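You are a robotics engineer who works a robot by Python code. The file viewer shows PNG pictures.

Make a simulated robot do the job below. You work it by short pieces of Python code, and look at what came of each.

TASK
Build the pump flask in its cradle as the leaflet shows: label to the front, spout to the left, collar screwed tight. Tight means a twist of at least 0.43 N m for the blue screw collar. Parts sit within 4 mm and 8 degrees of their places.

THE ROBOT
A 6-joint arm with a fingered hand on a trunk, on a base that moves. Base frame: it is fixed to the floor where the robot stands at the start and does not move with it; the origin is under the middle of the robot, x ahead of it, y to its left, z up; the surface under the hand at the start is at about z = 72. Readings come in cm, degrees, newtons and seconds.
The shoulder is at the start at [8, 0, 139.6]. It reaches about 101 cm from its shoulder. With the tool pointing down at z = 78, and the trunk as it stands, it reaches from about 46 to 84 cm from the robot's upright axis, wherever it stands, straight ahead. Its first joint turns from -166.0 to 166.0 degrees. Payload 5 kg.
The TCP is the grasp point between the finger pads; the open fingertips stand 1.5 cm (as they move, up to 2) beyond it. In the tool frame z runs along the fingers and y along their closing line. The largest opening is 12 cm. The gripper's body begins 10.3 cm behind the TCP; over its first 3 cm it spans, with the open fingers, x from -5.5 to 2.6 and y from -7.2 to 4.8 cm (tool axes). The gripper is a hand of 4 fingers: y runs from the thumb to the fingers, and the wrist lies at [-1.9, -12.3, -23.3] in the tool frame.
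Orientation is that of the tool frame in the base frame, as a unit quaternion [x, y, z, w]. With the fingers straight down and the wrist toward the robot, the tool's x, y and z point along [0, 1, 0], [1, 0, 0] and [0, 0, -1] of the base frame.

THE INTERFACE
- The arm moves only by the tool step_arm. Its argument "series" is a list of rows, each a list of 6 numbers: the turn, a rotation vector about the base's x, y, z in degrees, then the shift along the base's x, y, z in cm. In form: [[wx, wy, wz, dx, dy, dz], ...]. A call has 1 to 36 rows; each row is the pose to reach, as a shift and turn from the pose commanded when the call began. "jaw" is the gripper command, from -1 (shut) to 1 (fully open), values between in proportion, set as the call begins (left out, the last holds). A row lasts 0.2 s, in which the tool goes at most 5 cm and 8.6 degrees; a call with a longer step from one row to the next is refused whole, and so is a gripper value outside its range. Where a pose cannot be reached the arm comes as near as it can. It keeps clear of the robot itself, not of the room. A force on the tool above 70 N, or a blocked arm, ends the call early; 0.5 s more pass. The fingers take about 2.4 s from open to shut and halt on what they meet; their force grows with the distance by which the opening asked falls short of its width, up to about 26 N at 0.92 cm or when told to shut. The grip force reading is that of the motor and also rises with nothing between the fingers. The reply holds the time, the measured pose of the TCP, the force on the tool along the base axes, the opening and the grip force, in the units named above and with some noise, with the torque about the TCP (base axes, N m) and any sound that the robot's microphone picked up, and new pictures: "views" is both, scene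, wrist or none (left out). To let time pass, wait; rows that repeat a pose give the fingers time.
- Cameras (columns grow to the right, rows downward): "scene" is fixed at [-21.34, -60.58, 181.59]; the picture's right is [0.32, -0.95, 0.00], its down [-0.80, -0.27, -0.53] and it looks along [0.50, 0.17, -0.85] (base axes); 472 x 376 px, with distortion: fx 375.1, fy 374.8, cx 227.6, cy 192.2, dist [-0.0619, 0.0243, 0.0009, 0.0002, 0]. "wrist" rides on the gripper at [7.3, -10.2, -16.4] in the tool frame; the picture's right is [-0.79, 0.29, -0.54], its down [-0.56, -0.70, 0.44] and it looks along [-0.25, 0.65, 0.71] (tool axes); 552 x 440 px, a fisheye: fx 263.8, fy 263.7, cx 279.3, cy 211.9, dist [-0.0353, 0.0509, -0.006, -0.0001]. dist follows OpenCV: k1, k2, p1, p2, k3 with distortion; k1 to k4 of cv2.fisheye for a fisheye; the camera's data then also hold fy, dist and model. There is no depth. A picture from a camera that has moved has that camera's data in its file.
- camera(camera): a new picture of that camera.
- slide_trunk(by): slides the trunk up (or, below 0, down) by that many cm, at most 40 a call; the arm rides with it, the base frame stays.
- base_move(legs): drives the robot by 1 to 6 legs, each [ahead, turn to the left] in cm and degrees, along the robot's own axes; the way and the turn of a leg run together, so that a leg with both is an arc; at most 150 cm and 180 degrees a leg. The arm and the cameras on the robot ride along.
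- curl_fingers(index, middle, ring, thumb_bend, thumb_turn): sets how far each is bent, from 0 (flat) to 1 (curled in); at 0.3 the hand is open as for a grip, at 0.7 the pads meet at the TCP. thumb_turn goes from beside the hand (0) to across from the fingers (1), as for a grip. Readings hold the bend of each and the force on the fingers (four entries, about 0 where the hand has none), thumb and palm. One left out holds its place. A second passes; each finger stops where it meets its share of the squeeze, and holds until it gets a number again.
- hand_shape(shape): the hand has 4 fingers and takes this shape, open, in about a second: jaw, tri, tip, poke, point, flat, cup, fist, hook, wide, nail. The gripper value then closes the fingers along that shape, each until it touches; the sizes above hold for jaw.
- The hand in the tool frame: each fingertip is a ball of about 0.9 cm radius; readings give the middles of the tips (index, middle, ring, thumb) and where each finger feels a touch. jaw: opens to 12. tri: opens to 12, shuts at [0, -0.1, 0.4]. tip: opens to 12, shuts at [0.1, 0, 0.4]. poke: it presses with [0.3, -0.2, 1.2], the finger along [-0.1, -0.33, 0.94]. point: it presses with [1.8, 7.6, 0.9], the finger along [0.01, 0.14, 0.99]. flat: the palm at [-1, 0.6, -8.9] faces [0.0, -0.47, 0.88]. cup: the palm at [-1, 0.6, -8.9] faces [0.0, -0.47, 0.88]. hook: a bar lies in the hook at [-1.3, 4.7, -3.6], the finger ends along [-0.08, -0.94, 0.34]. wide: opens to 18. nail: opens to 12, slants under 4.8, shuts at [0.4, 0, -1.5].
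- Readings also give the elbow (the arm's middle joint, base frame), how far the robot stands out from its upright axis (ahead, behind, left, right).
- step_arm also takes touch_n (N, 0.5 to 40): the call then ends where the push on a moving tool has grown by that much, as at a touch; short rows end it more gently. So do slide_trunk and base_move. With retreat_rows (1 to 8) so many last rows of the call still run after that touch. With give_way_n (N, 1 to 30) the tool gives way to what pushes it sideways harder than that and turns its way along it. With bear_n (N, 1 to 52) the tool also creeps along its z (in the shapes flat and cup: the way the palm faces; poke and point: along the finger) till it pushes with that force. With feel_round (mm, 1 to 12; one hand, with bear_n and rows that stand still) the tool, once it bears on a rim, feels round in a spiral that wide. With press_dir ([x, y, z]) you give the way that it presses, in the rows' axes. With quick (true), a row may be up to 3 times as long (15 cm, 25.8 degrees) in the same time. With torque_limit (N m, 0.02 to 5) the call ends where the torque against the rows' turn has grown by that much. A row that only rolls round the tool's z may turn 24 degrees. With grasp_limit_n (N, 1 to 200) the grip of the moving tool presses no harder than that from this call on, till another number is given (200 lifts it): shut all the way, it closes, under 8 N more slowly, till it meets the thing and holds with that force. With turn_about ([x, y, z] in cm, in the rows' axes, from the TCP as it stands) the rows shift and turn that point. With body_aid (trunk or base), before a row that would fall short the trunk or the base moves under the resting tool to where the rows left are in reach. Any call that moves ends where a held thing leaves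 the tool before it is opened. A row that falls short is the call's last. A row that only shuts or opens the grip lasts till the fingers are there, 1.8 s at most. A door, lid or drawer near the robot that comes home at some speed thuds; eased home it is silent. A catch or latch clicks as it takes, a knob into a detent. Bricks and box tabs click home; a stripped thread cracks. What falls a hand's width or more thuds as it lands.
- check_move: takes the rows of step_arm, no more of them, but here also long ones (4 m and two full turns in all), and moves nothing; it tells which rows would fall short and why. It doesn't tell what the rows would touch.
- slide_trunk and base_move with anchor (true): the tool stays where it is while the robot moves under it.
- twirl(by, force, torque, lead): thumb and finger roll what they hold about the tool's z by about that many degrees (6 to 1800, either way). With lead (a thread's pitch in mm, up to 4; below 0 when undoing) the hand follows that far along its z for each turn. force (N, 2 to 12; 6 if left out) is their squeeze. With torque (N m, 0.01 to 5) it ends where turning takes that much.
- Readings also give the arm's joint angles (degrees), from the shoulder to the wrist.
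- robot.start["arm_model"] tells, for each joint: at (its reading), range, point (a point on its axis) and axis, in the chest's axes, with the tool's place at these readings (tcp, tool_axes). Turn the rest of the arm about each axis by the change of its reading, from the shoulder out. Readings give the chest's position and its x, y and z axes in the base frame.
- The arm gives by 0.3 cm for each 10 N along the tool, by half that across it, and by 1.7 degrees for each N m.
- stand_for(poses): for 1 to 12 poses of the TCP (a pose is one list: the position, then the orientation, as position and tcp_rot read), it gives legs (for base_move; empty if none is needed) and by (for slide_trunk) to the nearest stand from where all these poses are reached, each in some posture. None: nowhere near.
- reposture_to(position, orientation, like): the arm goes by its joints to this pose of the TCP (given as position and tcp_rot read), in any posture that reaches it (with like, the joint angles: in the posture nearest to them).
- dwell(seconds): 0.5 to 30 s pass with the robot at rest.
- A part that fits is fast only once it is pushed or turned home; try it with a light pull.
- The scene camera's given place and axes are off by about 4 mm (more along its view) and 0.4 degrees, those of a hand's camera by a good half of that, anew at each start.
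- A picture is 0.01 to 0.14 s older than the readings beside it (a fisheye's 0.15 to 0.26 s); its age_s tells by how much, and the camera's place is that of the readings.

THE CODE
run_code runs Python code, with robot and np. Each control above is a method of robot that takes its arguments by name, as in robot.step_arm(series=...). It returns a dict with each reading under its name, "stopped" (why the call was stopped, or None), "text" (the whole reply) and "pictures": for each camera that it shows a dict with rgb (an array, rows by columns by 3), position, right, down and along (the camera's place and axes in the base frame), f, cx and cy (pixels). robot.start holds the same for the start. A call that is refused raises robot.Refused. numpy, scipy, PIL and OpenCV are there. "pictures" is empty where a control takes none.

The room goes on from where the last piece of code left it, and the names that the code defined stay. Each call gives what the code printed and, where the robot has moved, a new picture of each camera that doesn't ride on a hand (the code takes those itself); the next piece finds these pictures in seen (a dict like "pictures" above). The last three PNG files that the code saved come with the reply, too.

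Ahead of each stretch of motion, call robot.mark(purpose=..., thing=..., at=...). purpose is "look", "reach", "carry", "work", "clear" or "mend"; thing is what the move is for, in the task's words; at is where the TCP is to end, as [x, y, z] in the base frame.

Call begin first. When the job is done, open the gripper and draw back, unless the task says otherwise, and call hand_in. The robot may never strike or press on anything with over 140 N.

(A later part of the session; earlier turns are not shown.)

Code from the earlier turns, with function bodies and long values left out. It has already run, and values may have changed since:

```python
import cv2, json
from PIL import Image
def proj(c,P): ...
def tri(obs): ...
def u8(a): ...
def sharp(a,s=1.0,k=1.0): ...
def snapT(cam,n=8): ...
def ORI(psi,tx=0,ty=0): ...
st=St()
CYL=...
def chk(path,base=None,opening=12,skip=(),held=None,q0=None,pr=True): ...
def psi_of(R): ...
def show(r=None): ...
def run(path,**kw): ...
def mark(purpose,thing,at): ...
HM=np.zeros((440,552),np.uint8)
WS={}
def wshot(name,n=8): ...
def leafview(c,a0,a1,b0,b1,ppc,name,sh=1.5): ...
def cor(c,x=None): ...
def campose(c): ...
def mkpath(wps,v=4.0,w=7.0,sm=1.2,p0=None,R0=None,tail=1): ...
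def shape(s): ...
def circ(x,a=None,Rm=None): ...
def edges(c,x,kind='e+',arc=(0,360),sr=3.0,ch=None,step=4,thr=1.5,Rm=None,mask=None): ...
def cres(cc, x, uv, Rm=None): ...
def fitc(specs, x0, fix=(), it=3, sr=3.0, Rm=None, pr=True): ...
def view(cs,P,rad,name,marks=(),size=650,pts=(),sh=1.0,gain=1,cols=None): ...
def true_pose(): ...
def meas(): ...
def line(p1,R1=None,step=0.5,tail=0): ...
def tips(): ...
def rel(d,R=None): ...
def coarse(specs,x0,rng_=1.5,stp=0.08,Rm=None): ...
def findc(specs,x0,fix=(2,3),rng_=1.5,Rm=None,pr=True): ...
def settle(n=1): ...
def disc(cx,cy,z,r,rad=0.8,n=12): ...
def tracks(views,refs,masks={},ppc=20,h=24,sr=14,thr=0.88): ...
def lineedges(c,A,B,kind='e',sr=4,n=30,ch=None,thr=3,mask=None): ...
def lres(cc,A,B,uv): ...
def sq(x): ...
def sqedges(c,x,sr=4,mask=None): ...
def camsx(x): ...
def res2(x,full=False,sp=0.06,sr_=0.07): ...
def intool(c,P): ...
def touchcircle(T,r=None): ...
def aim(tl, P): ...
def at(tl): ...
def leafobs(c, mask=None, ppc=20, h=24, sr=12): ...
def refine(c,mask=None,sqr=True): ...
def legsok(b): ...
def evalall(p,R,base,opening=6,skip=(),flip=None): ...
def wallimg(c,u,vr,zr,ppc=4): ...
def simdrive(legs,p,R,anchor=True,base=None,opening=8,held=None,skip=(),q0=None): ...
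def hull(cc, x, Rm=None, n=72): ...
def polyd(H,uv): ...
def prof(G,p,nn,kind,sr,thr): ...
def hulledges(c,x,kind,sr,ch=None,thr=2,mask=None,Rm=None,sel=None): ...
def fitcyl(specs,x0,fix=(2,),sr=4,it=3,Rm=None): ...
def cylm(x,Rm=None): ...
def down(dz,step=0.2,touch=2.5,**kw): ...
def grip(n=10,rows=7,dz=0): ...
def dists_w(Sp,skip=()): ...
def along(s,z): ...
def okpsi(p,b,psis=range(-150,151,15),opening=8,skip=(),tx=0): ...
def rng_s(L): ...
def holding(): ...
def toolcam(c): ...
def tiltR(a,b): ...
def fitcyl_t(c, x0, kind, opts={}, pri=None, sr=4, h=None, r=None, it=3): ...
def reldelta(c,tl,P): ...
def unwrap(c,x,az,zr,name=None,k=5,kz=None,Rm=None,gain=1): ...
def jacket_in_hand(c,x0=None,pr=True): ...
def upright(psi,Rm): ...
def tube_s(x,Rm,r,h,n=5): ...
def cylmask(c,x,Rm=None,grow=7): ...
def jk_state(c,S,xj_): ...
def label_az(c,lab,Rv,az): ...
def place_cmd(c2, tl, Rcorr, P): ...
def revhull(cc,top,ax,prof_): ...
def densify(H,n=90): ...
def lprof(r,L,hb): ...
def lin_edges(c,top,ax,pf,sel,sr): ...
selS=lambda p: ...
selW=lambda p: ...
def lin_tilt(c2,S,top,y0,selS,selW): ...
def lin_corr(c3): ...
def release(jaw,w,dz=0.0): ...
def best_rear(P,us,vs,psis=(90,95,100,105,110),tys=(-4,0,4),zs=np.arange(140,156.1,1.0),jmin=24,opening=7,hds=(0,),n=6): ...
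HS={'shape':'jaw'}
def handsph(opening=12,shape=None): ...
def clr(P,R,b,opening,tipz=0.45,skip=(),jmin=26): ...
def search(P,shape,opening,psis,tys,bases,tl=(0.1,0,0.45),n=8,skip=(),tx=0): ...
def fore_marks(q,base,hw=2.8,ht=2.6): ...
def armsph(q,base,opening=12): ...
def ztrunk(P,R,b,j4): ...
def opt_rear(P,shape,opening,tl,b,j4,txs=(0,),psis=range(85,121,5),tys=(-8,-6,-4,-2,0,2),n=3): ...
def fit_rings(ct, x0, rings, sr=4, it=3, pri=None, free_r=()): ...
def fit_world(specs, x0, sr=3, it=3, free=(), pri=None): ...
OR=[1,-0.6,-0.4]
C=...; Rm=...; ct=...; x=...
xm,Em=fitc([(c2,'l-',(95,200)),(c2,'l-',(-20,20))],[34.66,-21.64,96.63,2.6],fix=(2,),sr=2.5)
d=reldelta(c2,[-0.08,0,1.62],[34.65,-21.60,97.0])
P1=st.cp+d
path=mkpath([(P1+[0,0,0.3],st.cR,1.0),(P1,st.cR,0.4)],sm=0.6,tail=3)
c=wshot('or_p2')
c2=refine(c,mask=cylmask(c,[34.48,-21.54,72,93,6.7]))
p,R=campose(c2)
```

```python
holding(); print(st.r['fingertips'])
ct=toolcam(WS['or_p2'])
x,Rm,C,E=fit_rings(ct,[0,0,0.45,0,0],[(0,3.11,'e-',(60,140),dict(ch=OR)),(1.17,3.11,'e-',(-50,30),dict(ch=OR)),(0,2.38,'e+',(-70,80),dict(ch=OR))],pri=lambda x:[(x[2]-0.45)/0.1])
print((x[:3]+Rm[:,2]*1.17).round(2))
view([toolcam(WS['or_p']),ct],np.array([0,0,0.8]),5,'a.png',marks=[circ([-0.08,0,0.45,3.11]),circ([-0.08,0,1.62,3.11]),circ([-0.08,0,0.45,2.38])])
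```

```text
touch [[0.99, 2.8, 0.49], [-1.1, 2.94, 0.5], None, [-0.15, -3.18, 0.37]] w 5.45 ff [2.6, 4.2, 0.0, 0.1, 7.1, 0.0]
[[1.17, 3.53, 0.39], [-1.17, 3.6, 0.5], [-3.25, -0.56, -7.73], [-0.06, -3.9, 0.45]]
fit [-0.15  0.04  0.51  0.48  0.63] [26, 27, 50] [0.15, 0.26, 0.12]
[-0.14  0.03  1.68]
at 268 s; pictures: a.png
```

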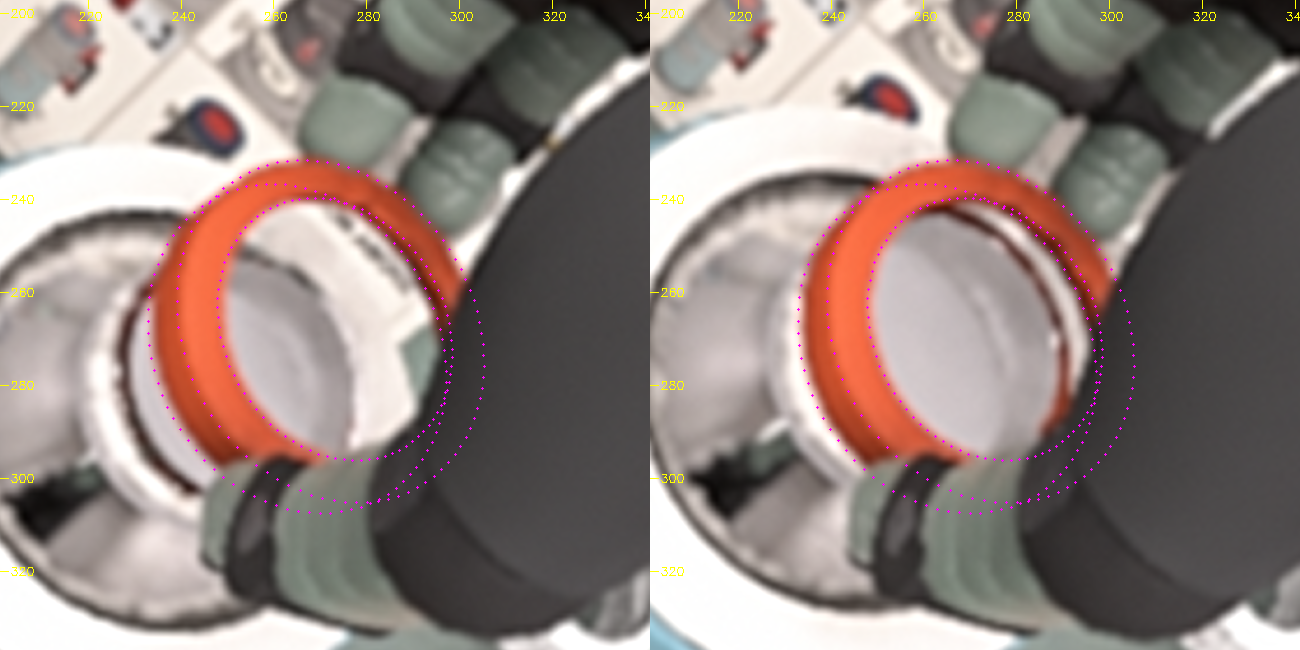

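```python
P=st.cp+[0.05,0.07,-0.15]
path=[(P-[0,0,0.12*i],st.cR) for i in range(0,15)]
r=run(path,touch_n=3.0); holding(); print(r['text'][:300])
settle(); show(); print(st.r.get('mean force'))
c=wshot('or_p3'); c2=refine(c,mask=cylmask(c,[34.48,-21.54,72,93,6.7])); p,R=campose(c2); print(p,R[:,2].round(3))
ct=toolcam(c)
x,Rm,C,E=fit_rings(ct,[0,0,0.45,0,0],[(0,3.11,'e-',(60,140),dict(ch=OR)),(1.17,3.11,'e-',(-50,30),dict(ch=OR)),(0,2.38,'e+',(-70,80),dict(ch=OR))],pri=lambda x:[(x[2]-0.45)/0.3])
print('top',(p+R@x[:3]).round(2),(R@Rm[:,2]).round(3).tolist())
view([c2],np.array([34.66,-21.64,96.5]),5,'a.png',marks=[circ([34.65,-21.6,96.63,2.73]),circ([34.65,-21.6,95.0,2.73])],size=900)
```

```text
t270.8 p [ 34.58 -21.5   97.5 ] psi 15.1 z [-0.002, -0.004, -1.0] F [-0.06 -0.13  0.6 ] M [ 0.03 -0.03  0.  ] w 5.45 g 6.8 ff [2.6, 4.5, 0.0, 0.0, 6.8, 0.0] stop: stopped in row 12: the force on the tool changed by as much as was asked; the commanded pose now lies on the row's line, as far along as the tool got | {}
touch [[0.99, 2.83, 0.54], [-0.98, 2.85, 0.49], None, [-0.22, -3.16, 0.33]] w 5.45 ff [2.6, 4.5, 0.0, 0.0, 6.8, 0.0]
clock: 270.8
position: [26.24, -31.13, 97.5]
tcp_rot: [0.725, 0.689, -0.002, 0.0]
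ft_force: [-0.1, -0.1, 0.6]
ft_torque: [0.02, -0.04, 0.0]
gripper_width: 5.45
gripper_force: 6.8
shape: tri
bend: [0.52, 0.52, 1.0, 0.51, 1.0]
finger forces: [2.6, 4.5, 0.0, 0.0, 6.8, 0.0]
fingertips: [[1.24, 3.48, 0.4
t271.3 p [ 34.58 -21.5   97.5 ] psi 15.1 z [-0.002, -0.004, -1.0] F [-0.76  0.07  0.3 ] M [-0.   -0.02  0.01] w 5.45 g 6.8 ff [2.7, 4.4, 0.0, 0.1, 6.9, 0.1] stop: None | {}
[-0.11, 0.3, 0.6]
refine n 63 [0, 9, 30, 21] shift [ 0.06 -0.    0.  ] rot [ 0.09 -0.15 -0.05] rms 0.54
[ 34.61 -21.58  97.4 ] [ 0.   -0.01 -1.  ]
fit [-0.19  0.1   0.61 -0.04  0.78] [26, 27, 50] [0.12, 0.12, 0.11]
top [ 34.75 -21.74  96.79] [-0.002, 0.007, -1.0]
at 271 s; pictures: scene, a.png
```

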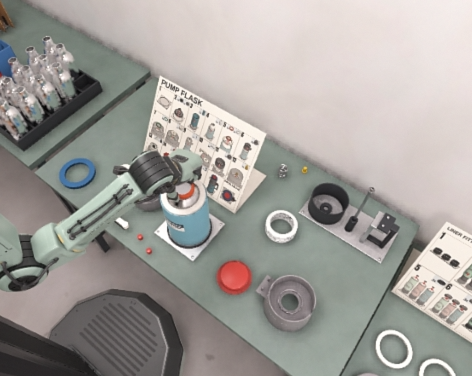

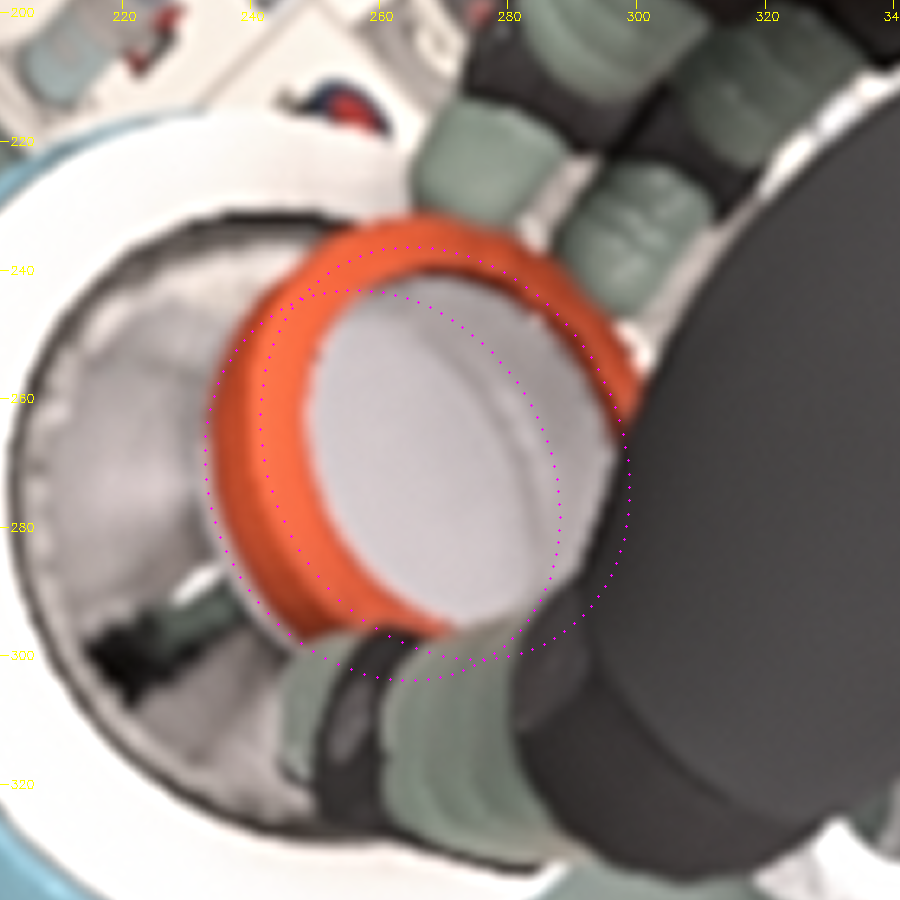

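```python
mark('work','orange seal',st.cp+[-0.15,0.08,-0.3])
P=st.cp.copy()
path=[(P+np.array([-0.17,0.10,0])*min(1,i/2)-[0,0,0.07*i],st.cR) for i in range(1,6)]
path+= [path[-1]]*3
r=run(path); holding(); print(st.r.get('mean force'),[ (k,st.r[k]) for k in st.r if 'sound' in k or 'heard' in k])
c=wshot('or_p4'); c2=refine(c,mask=cylmask(c,[34.48,-21.54,72,93,6.7])); p,R=campose(c2); print(p,R[:,2].round(3))
ct=toolcam(c)
x,Rm,C,E=fit_rings(ct,[0,0,0.45,0,0],[(0,3.11,'e-',(60,140),dict(ch=OR)),(1.17,3.11,'e-',(-50,30),dict(ch=OR)),(0,2.38,'e+',(-70,80),dict(ch=OR))],pri=lambda x:[(x[2]-0.45)/0.3])
print('top',(p+R@x[:3]).round(2),(R@Rm[:,2]).round(3).tolist())
view([WS['or_p3'],c2],np.array([34.66,-21.64,95]),8,'a.png')
```

```text
t273.0 p [ 34.52 -21.42  97.35] psi 15.0 z [0.002, -0.005, -1.0] F [0.57 0.5  4.6 ] M [ 0.01 -0.02  0.05] w 5.45 g 7.4 ff [3.1, 4.5, 0.0, 0.1, 6.6, 0.0] stop: None | {}
touch [[1.04, 2.83, 0.52], [-0.99, 2.89, 0.38], None, [-0.14, -3.11, 0.25]] w 5.45 ff [3.1, 4.5, 0.0, 0.1, 6.6, 0.0]
[0.43, -0.09, 4.28] []
refine n 71 [0, 9, 30, 21] shift [ 0.01 -0.03 -0.02] rot [ 0.08 -0.11  0.06] rms 0.49
[ 34.54 -21.5   97.32] [ 0.   -0.01 -1.  ]
fit [-0.15  0.05  0.41  0.69  0.62] [25, 27, 50] [0.13, 0.12, 0.11]
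top [ 34.63 -21.64  96.92] [-0.011, 0.0, -1.0]
at 273 s; pictures: scene, a.png
```

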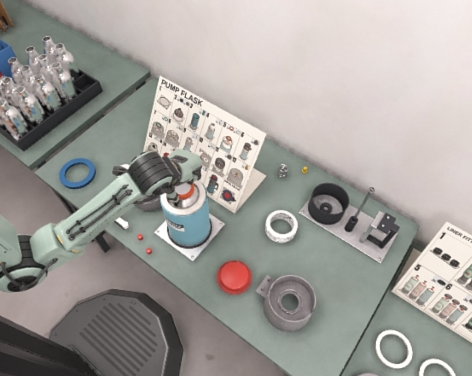

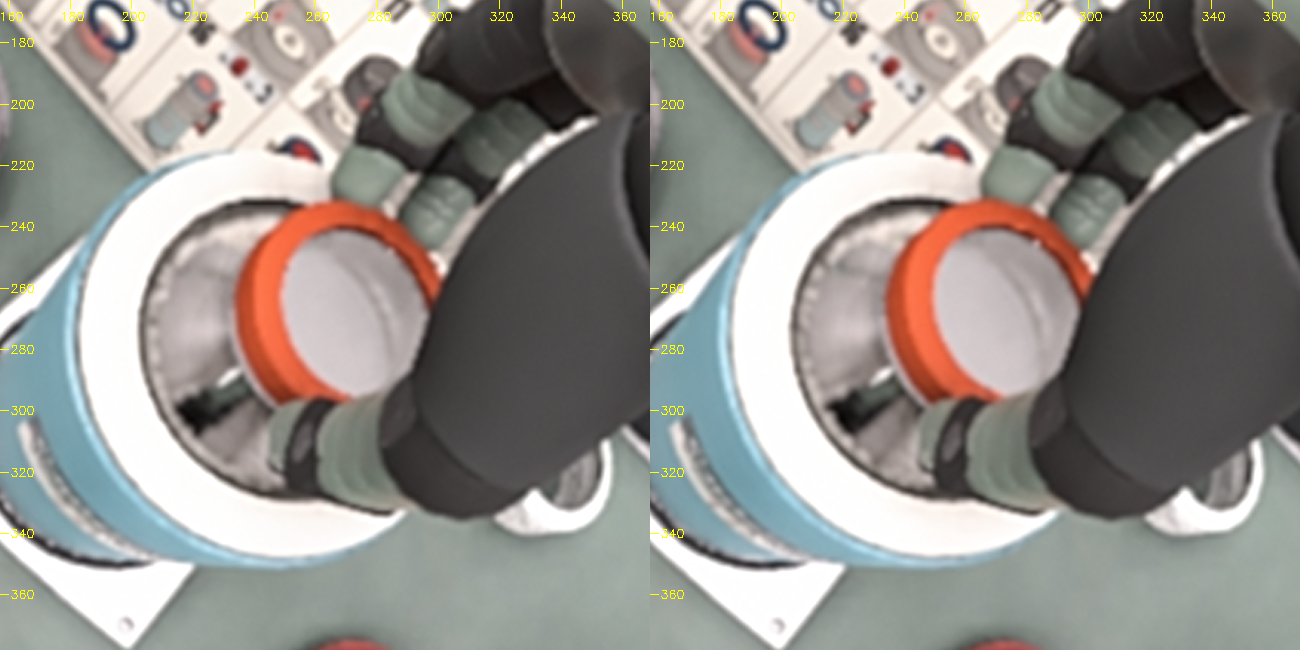

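```python
sc=snapT('scene',12)
Psh=np.array([31.3,-60.4,76])
L=[]
for n,c in WS.items():
    cc=cor(c); uv=proj(cc,Psh)
    if 10<uv[0]<540 and 10<uv[1]<430 and not HM[int(uv[1]),int(uv[0])]: L.append((round(np.linalg.norm(cc['position']-Psh)),n,uv.round(0).tolist(),cc['position'].round(0).tolist()))
for l in sorted(L): print(l)
view([sc,WS['jk_h'],WS['wr_p'],WS['L2']],Psh,11,'a.png')
```

```text
(31, 'jk_c', [64.0, 290.0], [37.0, -66.0, 106.0])
(34, 'jk_l', [68.0, 298.0], [37.0, -66.0, 109.0])
(36, 'jk_h', [72.0, 301.0], [37.0, -66.0, 111.0])
(55, 'plate_done', [424.0, 348.0], [25.0, -11.0, 100.0])
(57, 'L1', [421.0, 345.0], [36.0, -7.0, 96.0])
(59, 'ln_p4', [358.0, 419.0], [23.0, -15.0, 112.0])
(59, 'wr_p3', [385.0, 372.0], [25.0, -12.0, 110.0])
(60, 'jk_p3', [392.0, 310.0], [29.0, -10.0, 108.0])
(60, 'ln_p2', [350.0, 418.0], [23.0, -15.0, 114.0])
(60, 'ln_p3', [352.0, 418.0], [23.0, -15.0, 114.0])
(60, 'wr_p2', [381.0, 374.0], [25.0, -12.0, 111.0])
(61, 'jk_p2', [387.0, 312.0], [29.0, -10.0, 110.0])
(62, 'jk_p', [376.0, 310.0], [29.0, -9.0, 111.0])
(63, 'jk_done', [375.0, 315.0], [29.0, -10.0, 113.0])
(63, 'ln_done', [337.0, 417.0], [23.0, -15.0, 118.0])
(63, 'wr_p', [360.0, 373.0], [25.0, -12.0, 116.0])
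(65, 'wr_done', [354.0, 375.0], [25.0, -12.0, 118.0])
(70, 'ln_p1', [308.0, 412.0], [23.0, -15.0, 129.0])
(71, 'L0', [413.0, 347.0], [38.0, 6.0, 99.0])
(74, 'ln_p', [298.0, 410.0], [23.0, -15.0, 134.0])
at 273 s; pictures: a.png
```

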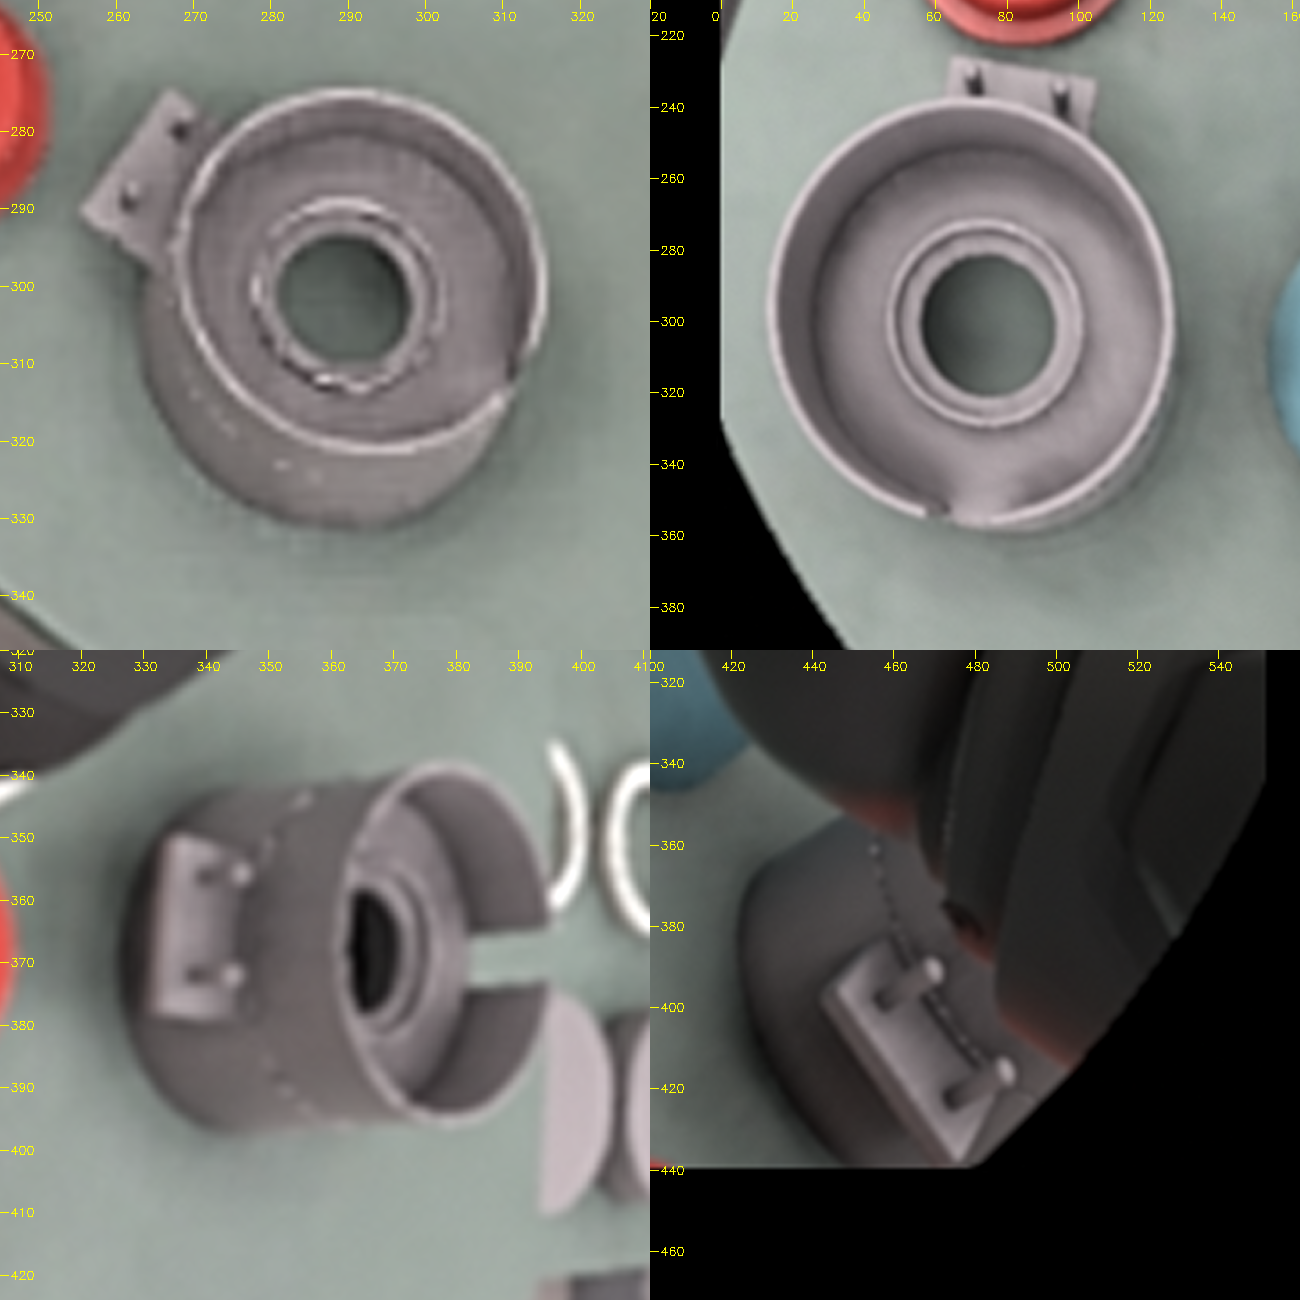

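```python
cj=WS['jk_h']; cjc=WS['jk_c']; cw=WS['wr_p']; cl=WS['ln_p4']
# rim guess by triangulating the ellipse centres
P,e=tri([(cor(sc),np.array([292,298.])),(cor(cj),np.array([69.5,297.])),(cor(cw),np.array([378.,366.5]))]); print(P,e)
x0=np.r_[P,6.5]
specs=[(sc,'l+',(0,360)),(cj,'l+',(0,360)),(cjc,'l+',(0,360)),(cw,'l+',(0,360))]
xr,E=fitc(specs,x0,sr=3)
xr,E=fitc(specs,xr,sr=2)
view([sc,cj,cw,cjc],Psh+[0,0,2],11,'a.png',marks=[circ(xr),circ([xr[0],xr[1],72,6.9])],pts=E)
```

```text
[ 32.17 -60.58  81.01] [0.31, 2.92, 1.14]
circle [32.005, -60.473, 81.743, 6.207] [(90, 0.28), (89, 0.46), (77, 0.1), (83, 0.91)]
circle [32.005, -60.474, 81.747, 6.207] [(90, 0.26), (89, 0.49), (76, 0.13), (79, 0.76)]
at 273 s; pictures: a.png
```

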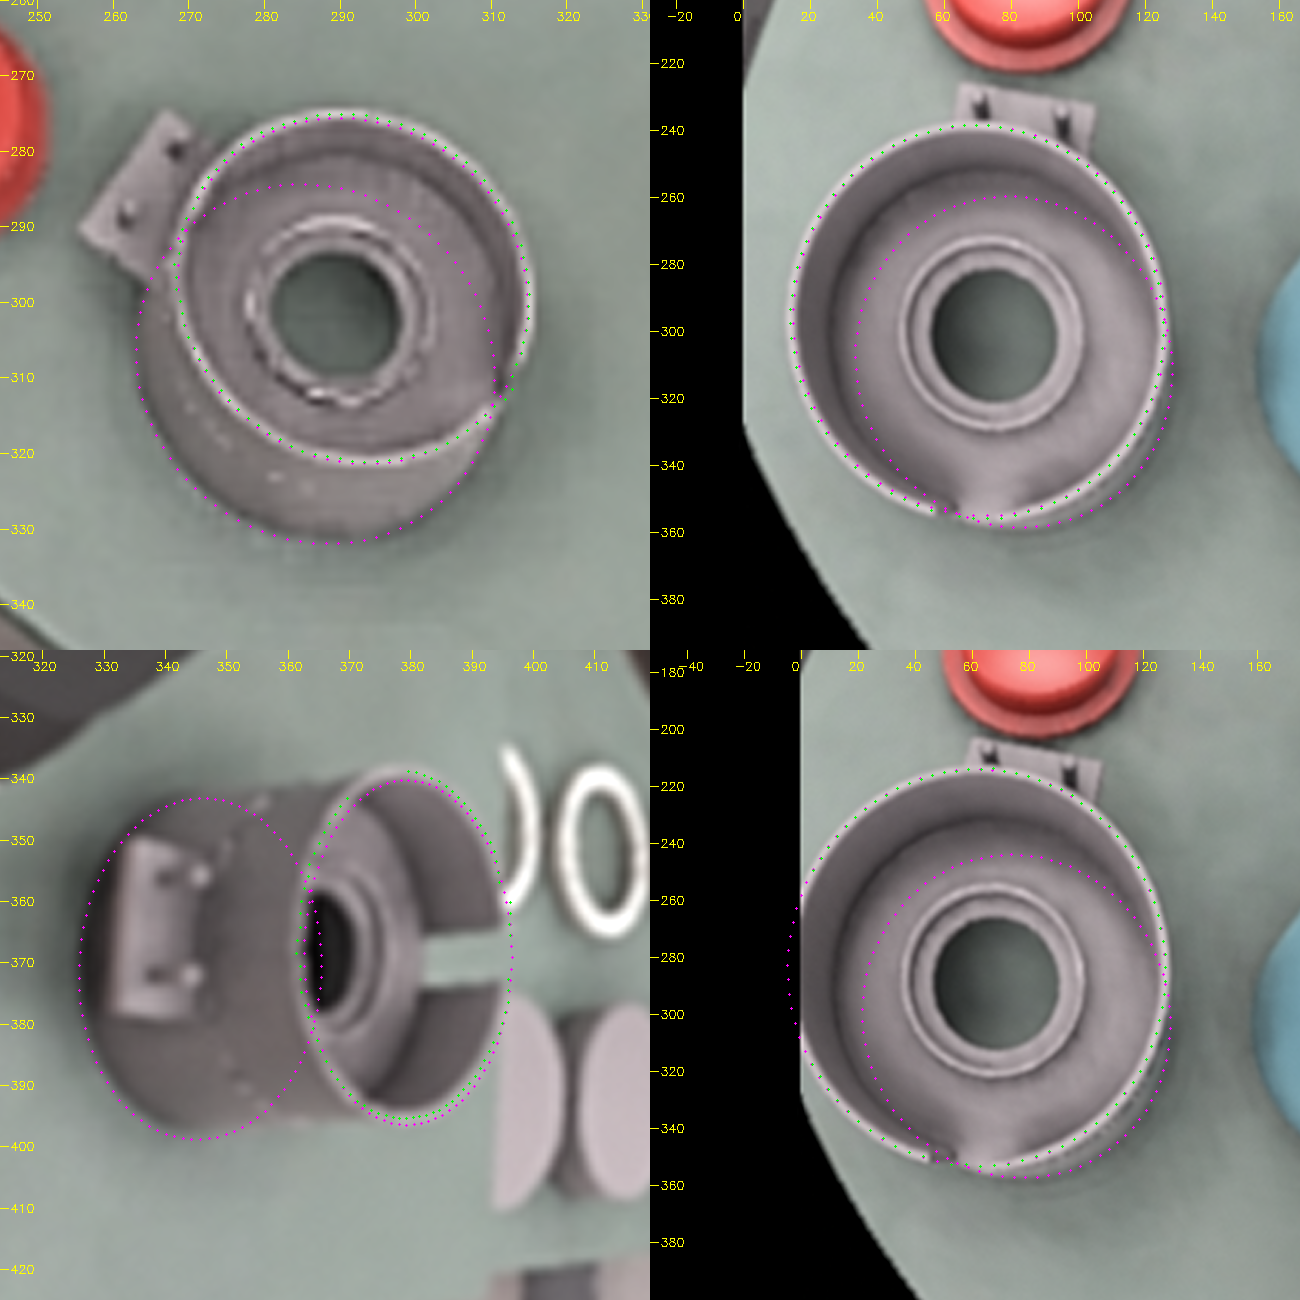

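```python
xh,E1=fitc([(sc,'e+',(0,360)),(cj,'e+',(0,360)),(cjc,'e+',(0,360))],[32,-60.5,77.5,2.4],sr=3)
xg,E2=fitc([(sc,'l+',(0,360)),(cj,'l+',(0,360)),(cjc,'l+',(0,360))],[32,-60.5,78,3.35],sr=2)
xb,E3=fitc([(sc,'e+',(130,230)),(cw,'e+',(30,150))],[32,-60.47,72,6.85],fix=(0,1,2),sr=2)
xd,E4=fitc([(sc,'l-',(-60,60)),(cj,'l-',(70,220)),(cjc,'l-',(70,220))],[32,-60.47,77.8,6.05],fix=(0,1),sr=2)
def T3(*obs): 
    P,e=tri([(cor(c),np.array(uv,float)) for c,uv in obs]); print(P.round(2),e); return P
print('bracket corners')
A=T3((sc,(267,274.5)),(cj,(104.7,232)),(cw,(334,349.5)))
B=T3((sc,(255.5,290.3)),(cj,(64.5,226)),(cw,(332.5,378.5)))
print('pins top')
A2=T3((cj,(96,232.5)),(cw,(345.7,355.7)))
B2=T3((cj,(70.5,228.5)),(cw,(344.3,372)))
print('notch'); 
N1=T3((sc,(313.3,308.7)),(cw,(395.3,364.5))); N2=T3((sc,(310.5,313.8)),(cw,(395,372.5)))
for a,b in((A,B),(A2,B2),(N1,N2)): 
    m=(a+b)/2; print('az',np.degrees(np.arctan2(m[1]+60.47,m[0]-32)).round(1),'r',np.hypot(m[1]+60.47,m[0]-32).round(2),'edge dir',np.degrees(np.arctan2(*(a-b)[[1,0]])).round(1),'len',np.linalg.norm(a-b).round(2))
view([sc,cj,cw,WS['jk_p3']],Psh+[0,0,2],11,'a.png',marks=[circ(xh),circ(xg),circ(xb),circ(xd)])
leafview(WS['L2b'],0.62,1.0,0.5,0.9,60,'b.png');
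```

```text
circle [32.037, -60.491, 77.831, 2.375] [(90, 0.14), (90, 0.49), (90, 0.13)]
circle [32.111, -60.581, 79.052, 3.171] [(78, 0.24), (90, 0.5), (90, 0.12)]
circle [32.0, -60.47, 72.0, 6.853] [(25, 0.12), (23, 0.38)]
circle [32.0, -60.47, 77.84, 6.148] [(27, 0.75), (38, 0.25), (38, 0.25)]
bracket corners
[ 35.01 -50.8   76.9 ] [0.54, 2.37, 1.23]
[ 29.07 -50.98  77.11] [0.47, 1.17, 0.35]
pins top
[ 33.81 -51.97  79.1 ] [0.82, 0.52]
[ 30.39 -52.04  79.08] [1.0, 0.64]
notch
[ 33.24 -66.67  81.36] [0.49, 0.56]
[ 31.48 -66.75  81.34] [0.07, 0.08]
az 89.8 r 9.58 edge dir 1.8 len 5.95
az 89.3 r 8.47 edge dir 1.2 len 3.42
az -86.7 r 6.25 edge dir 2.7 len 1.76
at 273 s; pictures: a.png, b.png
```

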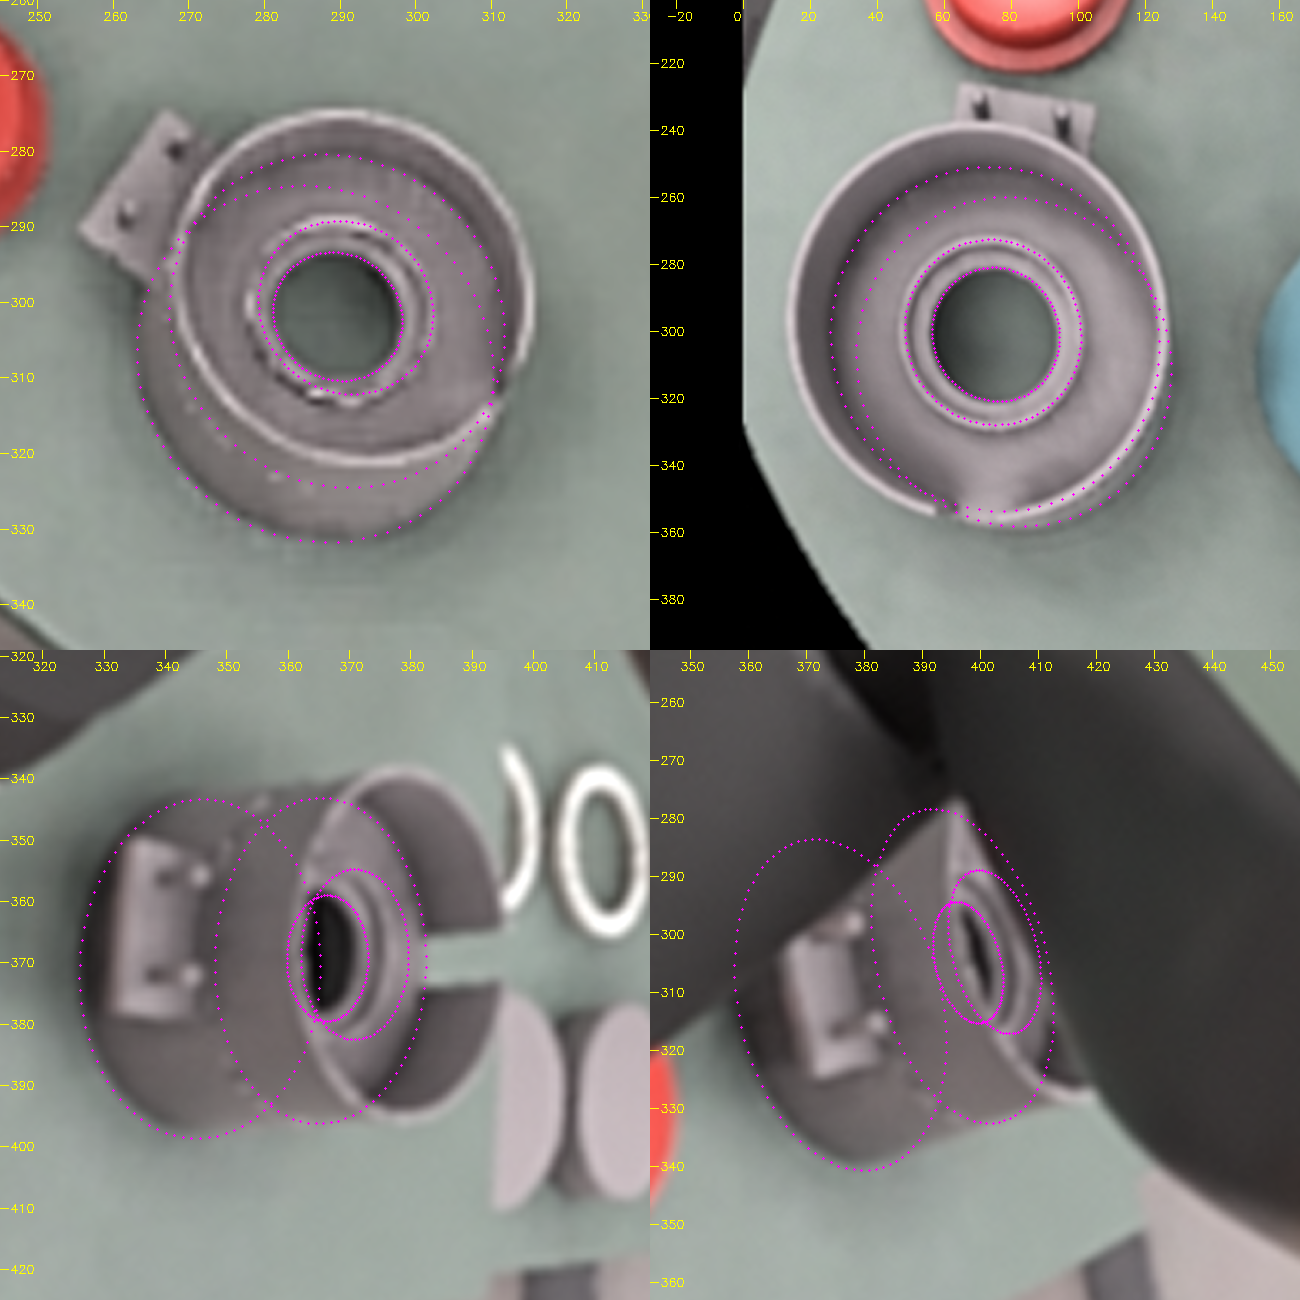

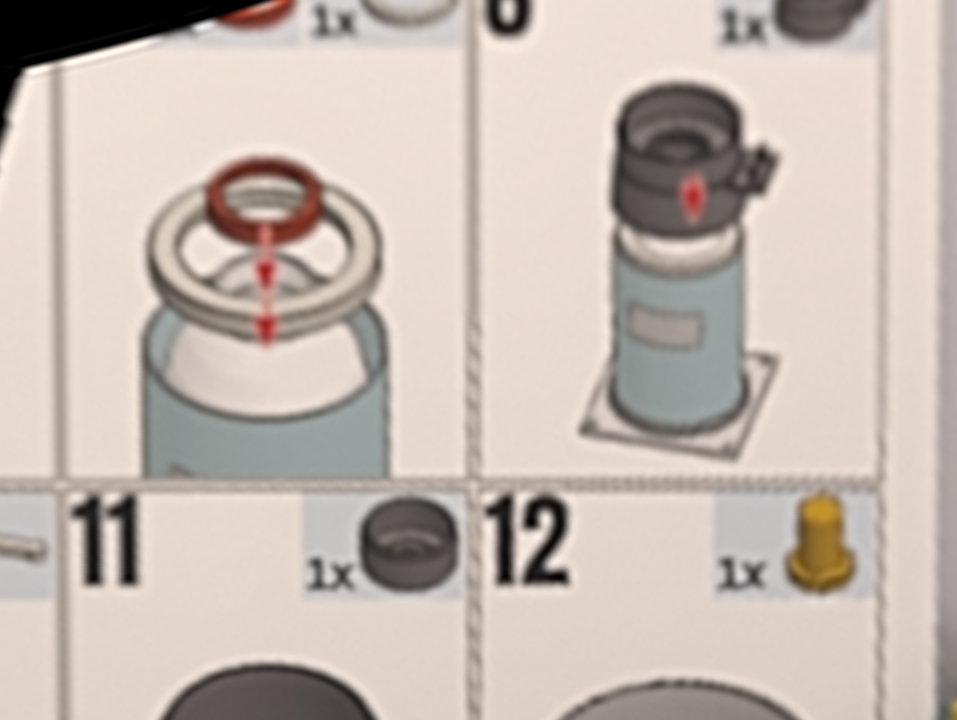

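```python
SH=np.array([32.0,-60.47]); CYL['shoulder']=[32.0,-60.47,6.9,81.75]; CYL['shbr']=[32,-52,3.3,79.1]; CYL['fneck']=[34.6,-21.6,3.3,97]
HS['shape']='wide'
for zt in (143,146,149.2,152,155.8):
    b=np.r_[st.base[:3],zt]
    print(zt,'pick',okpsi([32,-60.5,79.6],b,range(-180,181,10),15,skip=('shoulder','shbr')))
    print('   place',okpsi([34.5,-21.5,99],b,range(-180,181,10),15,skip=('fneck',)))
    print('   high ',okpsi([34.5,-21.5,107],b,range(-180,181,10),15,skip=('fneck',)))
for n in ['jk_c','jk_p3','plate_c','wr_c']:
    print(n,WS[n]['p'],psi_of(WS[n]['R']))
```

```text
143 pick [-150, -140, -130, -120, -110, -100, -90, -80, -70, -60, -50, -40, -30, -20, -10, 0, 10, 20, 30]
   place [-60, -50, -40, -30, -20, -10, 0, 10, 20, 30]
   high  []
146 pick [-140, -130, -120, -110, -100, -90, -80, -70, -60, -50, -40, -30, -20, -10, 0, 10, 20]
   place [-70, -60, -50, -40, -30, -20, -10, 0, 10, 20, 30, 40]
   high  [-40, -30, -20, -10, 0, 10]
149.2 pick [-130, -120, -110, -100, -90, -80, -70, -60, -50, -40, -30, -20, -10, 0, 10]
   place [-70, -60, -50, -40, -30, -20, -10, 0, 10, 20, 30, 40, 50]
   high  [-50, -40, -30, -20, -10, 0, 10, 20, 30]
152 pick [-120, -110, -100, -90, -80, -70, -60, -50, -40, -30, -20, -10, 0]
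   place [-80, -70, -60, -50, -40, -30, -20, -10, 0, 10, 20, 30, 40, 50, 60]
   high  [-60, -50, -40, -30, -20, -10, 0, 10, 20, 30, 40]
155.8 pick [-100, -90, -80, -70, -60, -50, -40, -30, -20]
   place [-90, -80, -70, -60, -50, -40, 0, 10, 20, 30, 40, 50, 60, 70]
   high  [-70, -60, -50, -40, -30, -20, -10, 0, 10, 20, 30, 40, 50]
jk_c [ 49.02 -59.81  90.09] 61.69908969864627
jk_p3 [ 34.83 -21.07  92.07] -27.96716557708781
plate_c [50.87 27.4  73.4 ] 20.269024071974748
wr_c [70.08 28.57 73.33] 12.16044934928708
at 273 s; pictures: none, as the robot has not moved
```

```python
HS['shape']='wide'
for zt in (147,149.2):
  for ps in (-135,-130,-125):
    R=ORI(ps,-2); p=np.r_[SH,80.45]-R@np.array([-0.55,0,0.3])
    print(zt,ps,evalall(p,R,np.r_[st.base[:3],zt],15,skip=('shoulder','shbr')))
for ps in (45,50,55):
  for z in (100,107):
    R=ORI(ps,-2); p=np.array([34.48,-21.54,z])-R@np.array([-0.55,0,0.0])
    print(ps,z,evalall(p,R,np.r_[st.base[:3],155.8],13,skip=('fneck',)))
```

```text
147 -135 [{'q': array([ 40.,  36.,   0.,  39., -39., -81., 104.]), 'arm': 14.7, 'ak': 'flask', 'hand': 10.2, 'hk': 'button', 'col': 7.8, 'jm': 34}, {'q': array([ 40.,  36.,   0.,  39., 141.,  81., -76.]), 'arm': 14.7, 'ak': 'flask', 'hand': 10.1, 'hk': 'button', 'col': 7.8, 'jm': 23}]
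147 -130 [{'q': array([ 40.,  33.,   0.,  44., -40., -80.,  98.]), 'arm': 14.0, 'ak': 'flask', 'hand': 9.5, 'hk': 'button', 'col': 7.6, 'jm': 35}, {'q': array([ 40.,  33.,   0.,  44., 140.,  80., -82.]), 'arm': 14.0, 'ak': 'flask', 'hand': 9.5, 'hk': 'button', 'col': 7.6, 'jm': 24}]
147 -125 [{'q': array([ 40.,  30.,   0.,  49., -40., -78.,  93.]), 'arm': 13.5, 'ak': 'flask', 'hand': 8.9, 'hk': 'button', 'col': 7.5, 'jm': 37}, {'q': array([ 40.,  30.,   0.,  49., 140.,  78., -87.]), 'arm': 13.5, 'ak': 'flask', 'hand': 8.9, 'hk': 'button', 'col': 7.5, 'jm': 24}]
149.2 -135 [{'q': array([ 40.,  40.,   0.,  28., -40., -76., 108.]), 'arm': 16.8, 'ak': 'fneck', 'hand': 10.2, 'hk': 'button', 'col': 7.9, 'jm': 26}, {'q': array([ 40.,  40.,   0.,  28., 140.,  76., -72.]), 'arm': 16.8, 'ak': 'fneck', 'hand': 10.1, 'hk': 'button', 'col': 7.9, 'jm': 24}]
149.2 -130 [{'q': array([ 40.,  35.,   0.,  36., -41., -76., 102.]), 'arm': 15.8, 'ak': 'fneck', 'hand': 9.5, 'hk': 'button', 'col': 7.7, 'jm': 34}, {'q': array([ 40.,  35.,   0.,  36., 139.,  76., -78.]), 'arm': 15.8, 'ak': 'fneck', 'hand': 9.5, 'hk': 'button', 'col': 7.7, 'jm': 25}]
149.2 -125 [{'q': array([ 40.,  32.,   0.,  42., -41., -74.,  96.]), 'arm': 15.1, 'ak': 'flask', 'hand': 8.9, 'hk': 'button', 'col': 7.6, 'jm': 40}, {'q': array([ 40.,  32.,   0.,  42., 139.,  74., -84.]), 'arm': 15.1, 'ak': 'flask', 'hand': 8.9, 'hk': 'button', 'col': 7.6, 'jm': 25}]
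45 100 [{'q': array([ 32.,  -1.,   0., 111.,  38., -97., -68.]), 'arm': 23.8, 'ak': 'flask', 'hand': 4.8, 'hk': 'flask', 'col': 6.0, 'jm': 18}, {'q': array([  32.,   -1.,    0.,  111., -142.,   97.,  112.]), 'arm': 23.8, 'ak': 'flask', 'hand': 4.8, 'hk': 'flask', 'col': 6.0, 'jm': 18}]
45 107 [{'q': array([  32.,    2.,    0.,  119.,   40., -107.,  -60.]), 'arm': 25.1, 'ak': 'flask', 'hand': 11.8, 'hk': 'flask', 'col': 6.2, 'jm': 8}, {'q': array([  32.,    2.,    0.,  119., -140.,  107.,  120.]), 'arm': 25.1, 'ak': 'flask', 'hand': 11.8, 'hk': 'flask', 'col': 6.2, 'jm': 8}]
50 100 [{'q': array([  32.,    1.,    0.,  109.,   39., -100.,  -71.]), 'arm': 23.5, 'ak': 'flask', 'hand': 4.8, 'hk': 'flask', 'col': 6.1, 'jm': 15}, {'q': array([  32.,    1.,    0.,  109., -141.,  100.,  109.]), 'arm': 23.5, 'ak': 'flask', 'hand': 4.8, 'hk': 'flask', 'col': 6.1, 'jm': 15}]
50 107 [{'q': array([  32.,    4.,    0.,  117.,   41., -109.,  -64.]), 'arm': 24.7, 'ak': 'flask', 'hand': 11.8, 'hk': 'flask', 'col': 6.3, 'jm': 6}, {'q': array([  32.,    4.,    0.,  117., -139.,  109.,  116.]), 'arm': 24.7, 'ak': 'flask', 'hand': 11.8, 'hk': 'flask', 'col': 6.3, 'jm': 6}]
55 100 [{'q': array([  32.,    2.,    0.,  107.,   40., -103.,  -75.]), 'arm': 23.1, 'ak': 'flask', 'hand': 4.8, 'hk': 'flask', 'col': 6.2, 'jm': 12}, {'q': array([  32.,    2.,    0.,  107., -140.,  103.,  105.]), 'arm': 23.1, 'ak': 'flask', 'hand': 4.8, 'hk': 'flask', 'col': 6.2, 'jm': 12}]
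55 107 [{'q': array([  32.,    5.,    0.,  116.,   43., -112.,  -67.]), 'arm': 24.3, 'ak': 'flask', 'hand': 11.8, 'hk': 'flask', 'col': 6.3, 'jm': 3}, {'q': array([  32.,    5.,    0.,  116., -137.,  112.,  113.]), 'arm': 24.3, 'ak': 'flask', 'hand': 11.8, 'hk': 'flask', 'col': 6.3, 'jm': 3}]
at 273 s; pictures: none, as the robot has not moved
```

```python
HS['shape']='tri'
mark('clear','orange seal',st.cp+[0,0,5])
release(0.4,7.0,dz=0.2)
c=wshot('or_done')
Rg=ORI(-132,-2); Pg=np.r_[SH,80.45]-Rg@np.array([-0.55,0,0.3])
mark('reach','shoulder part',Pg)
path=mkpath([(st.cp+[0,0,4.0],st.cR,2),(np.array([33.5,-38,102]),ORI(-45),3.5),(np.array([Pg[0],Pg[1]+2,92]),ORI(-122,-2),3.5),(Pg+[0,0,5.5],Rg,2.5)],w=8,tail=1)
e=chk(path,opening=12)
assert not e['bad']
run(path,jaw=1)
shape('wide'); HS['shape']='wide'
c=wshot('sh_h')
Image.fromarray(u8(cv2.resize(sharp(c['rgb'],1,0.8),None,fx=2.2,fy=2.2,interpolation=cv2.INTER_CUBIC))).save('a.png')
view([WS['or_done'],snapT('scene')],np.array([34.6,-21.6,95]),8,'b.png')
```

```text
t273.9 p [ 34.5  -21.43  97.34] psi 15.1 z [-0.002, -0.004, -1.0] F [-0.38 -0.44 -0.2 ] M [ 0.04  0.   -0.02] w 5.9 g 0.2 ff [0.1, 0.1, 0.1, 0.1, 0.0, 0.0] stop: None | {}
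t274.4 p [ 34.51 -21.42  97.33] psi 15.1 z [-0.002, -0.004, -1.0] F [ 1.27  0.62 -0.5 ] M [ 0.01 -0.02 -0.02] w 8.35 g 0.0 ff [0.0, 0.0, 0.1, 0.0, 0.0, 0.1] stop: None | {}
rows 27 bad [] col 5.6 maxdq 7.9 qend [ 40.  32.   0.  52. -39. -87.  95.] 
   [(('hand', 'flask'), (2.2, 0)), (('hand', 'fneck'), (2.6, 0)), (('hand', 'shoulder'), (3.0, 26)), (('hand', 'shbr'), (6.2, 25)), (('hand', 'table'), (12.7, 25))]
t280.4 p [ 32.5  -60.9   86.19] psi -132.3 z [-0.022, -0.024, -0.999] F [0.42 0.98 0.1 ] M [-0.    0.01 -0.03] w 12.02 g 0.0 ff [0.0, 0.0, 0.0, 0.0, 0.0, 0.0] stop: None | {}
t281.3 p [ 32.46 -60.9   86.19] psi -132.3 z [-0.022, -0.024, -0.999] F [-0.29 -0.09  0.1 ] M [0.04 0.01 0.03] w 17.81 g 0.0 ff [0.0, 0.0, 0.0, 0.0, 0.0, 0.0] stop: None | {}
[[0.75, 9.8, -1.84], [-1.47, 9.68, -1.66], [-3.7, 8.81, -1.62], [-0.02, -9.95, -1.85]] [0.14, 0.16, 0.2, 0.0, 1.0]
at 281 s; pictures: scene, a.png, b.png
```

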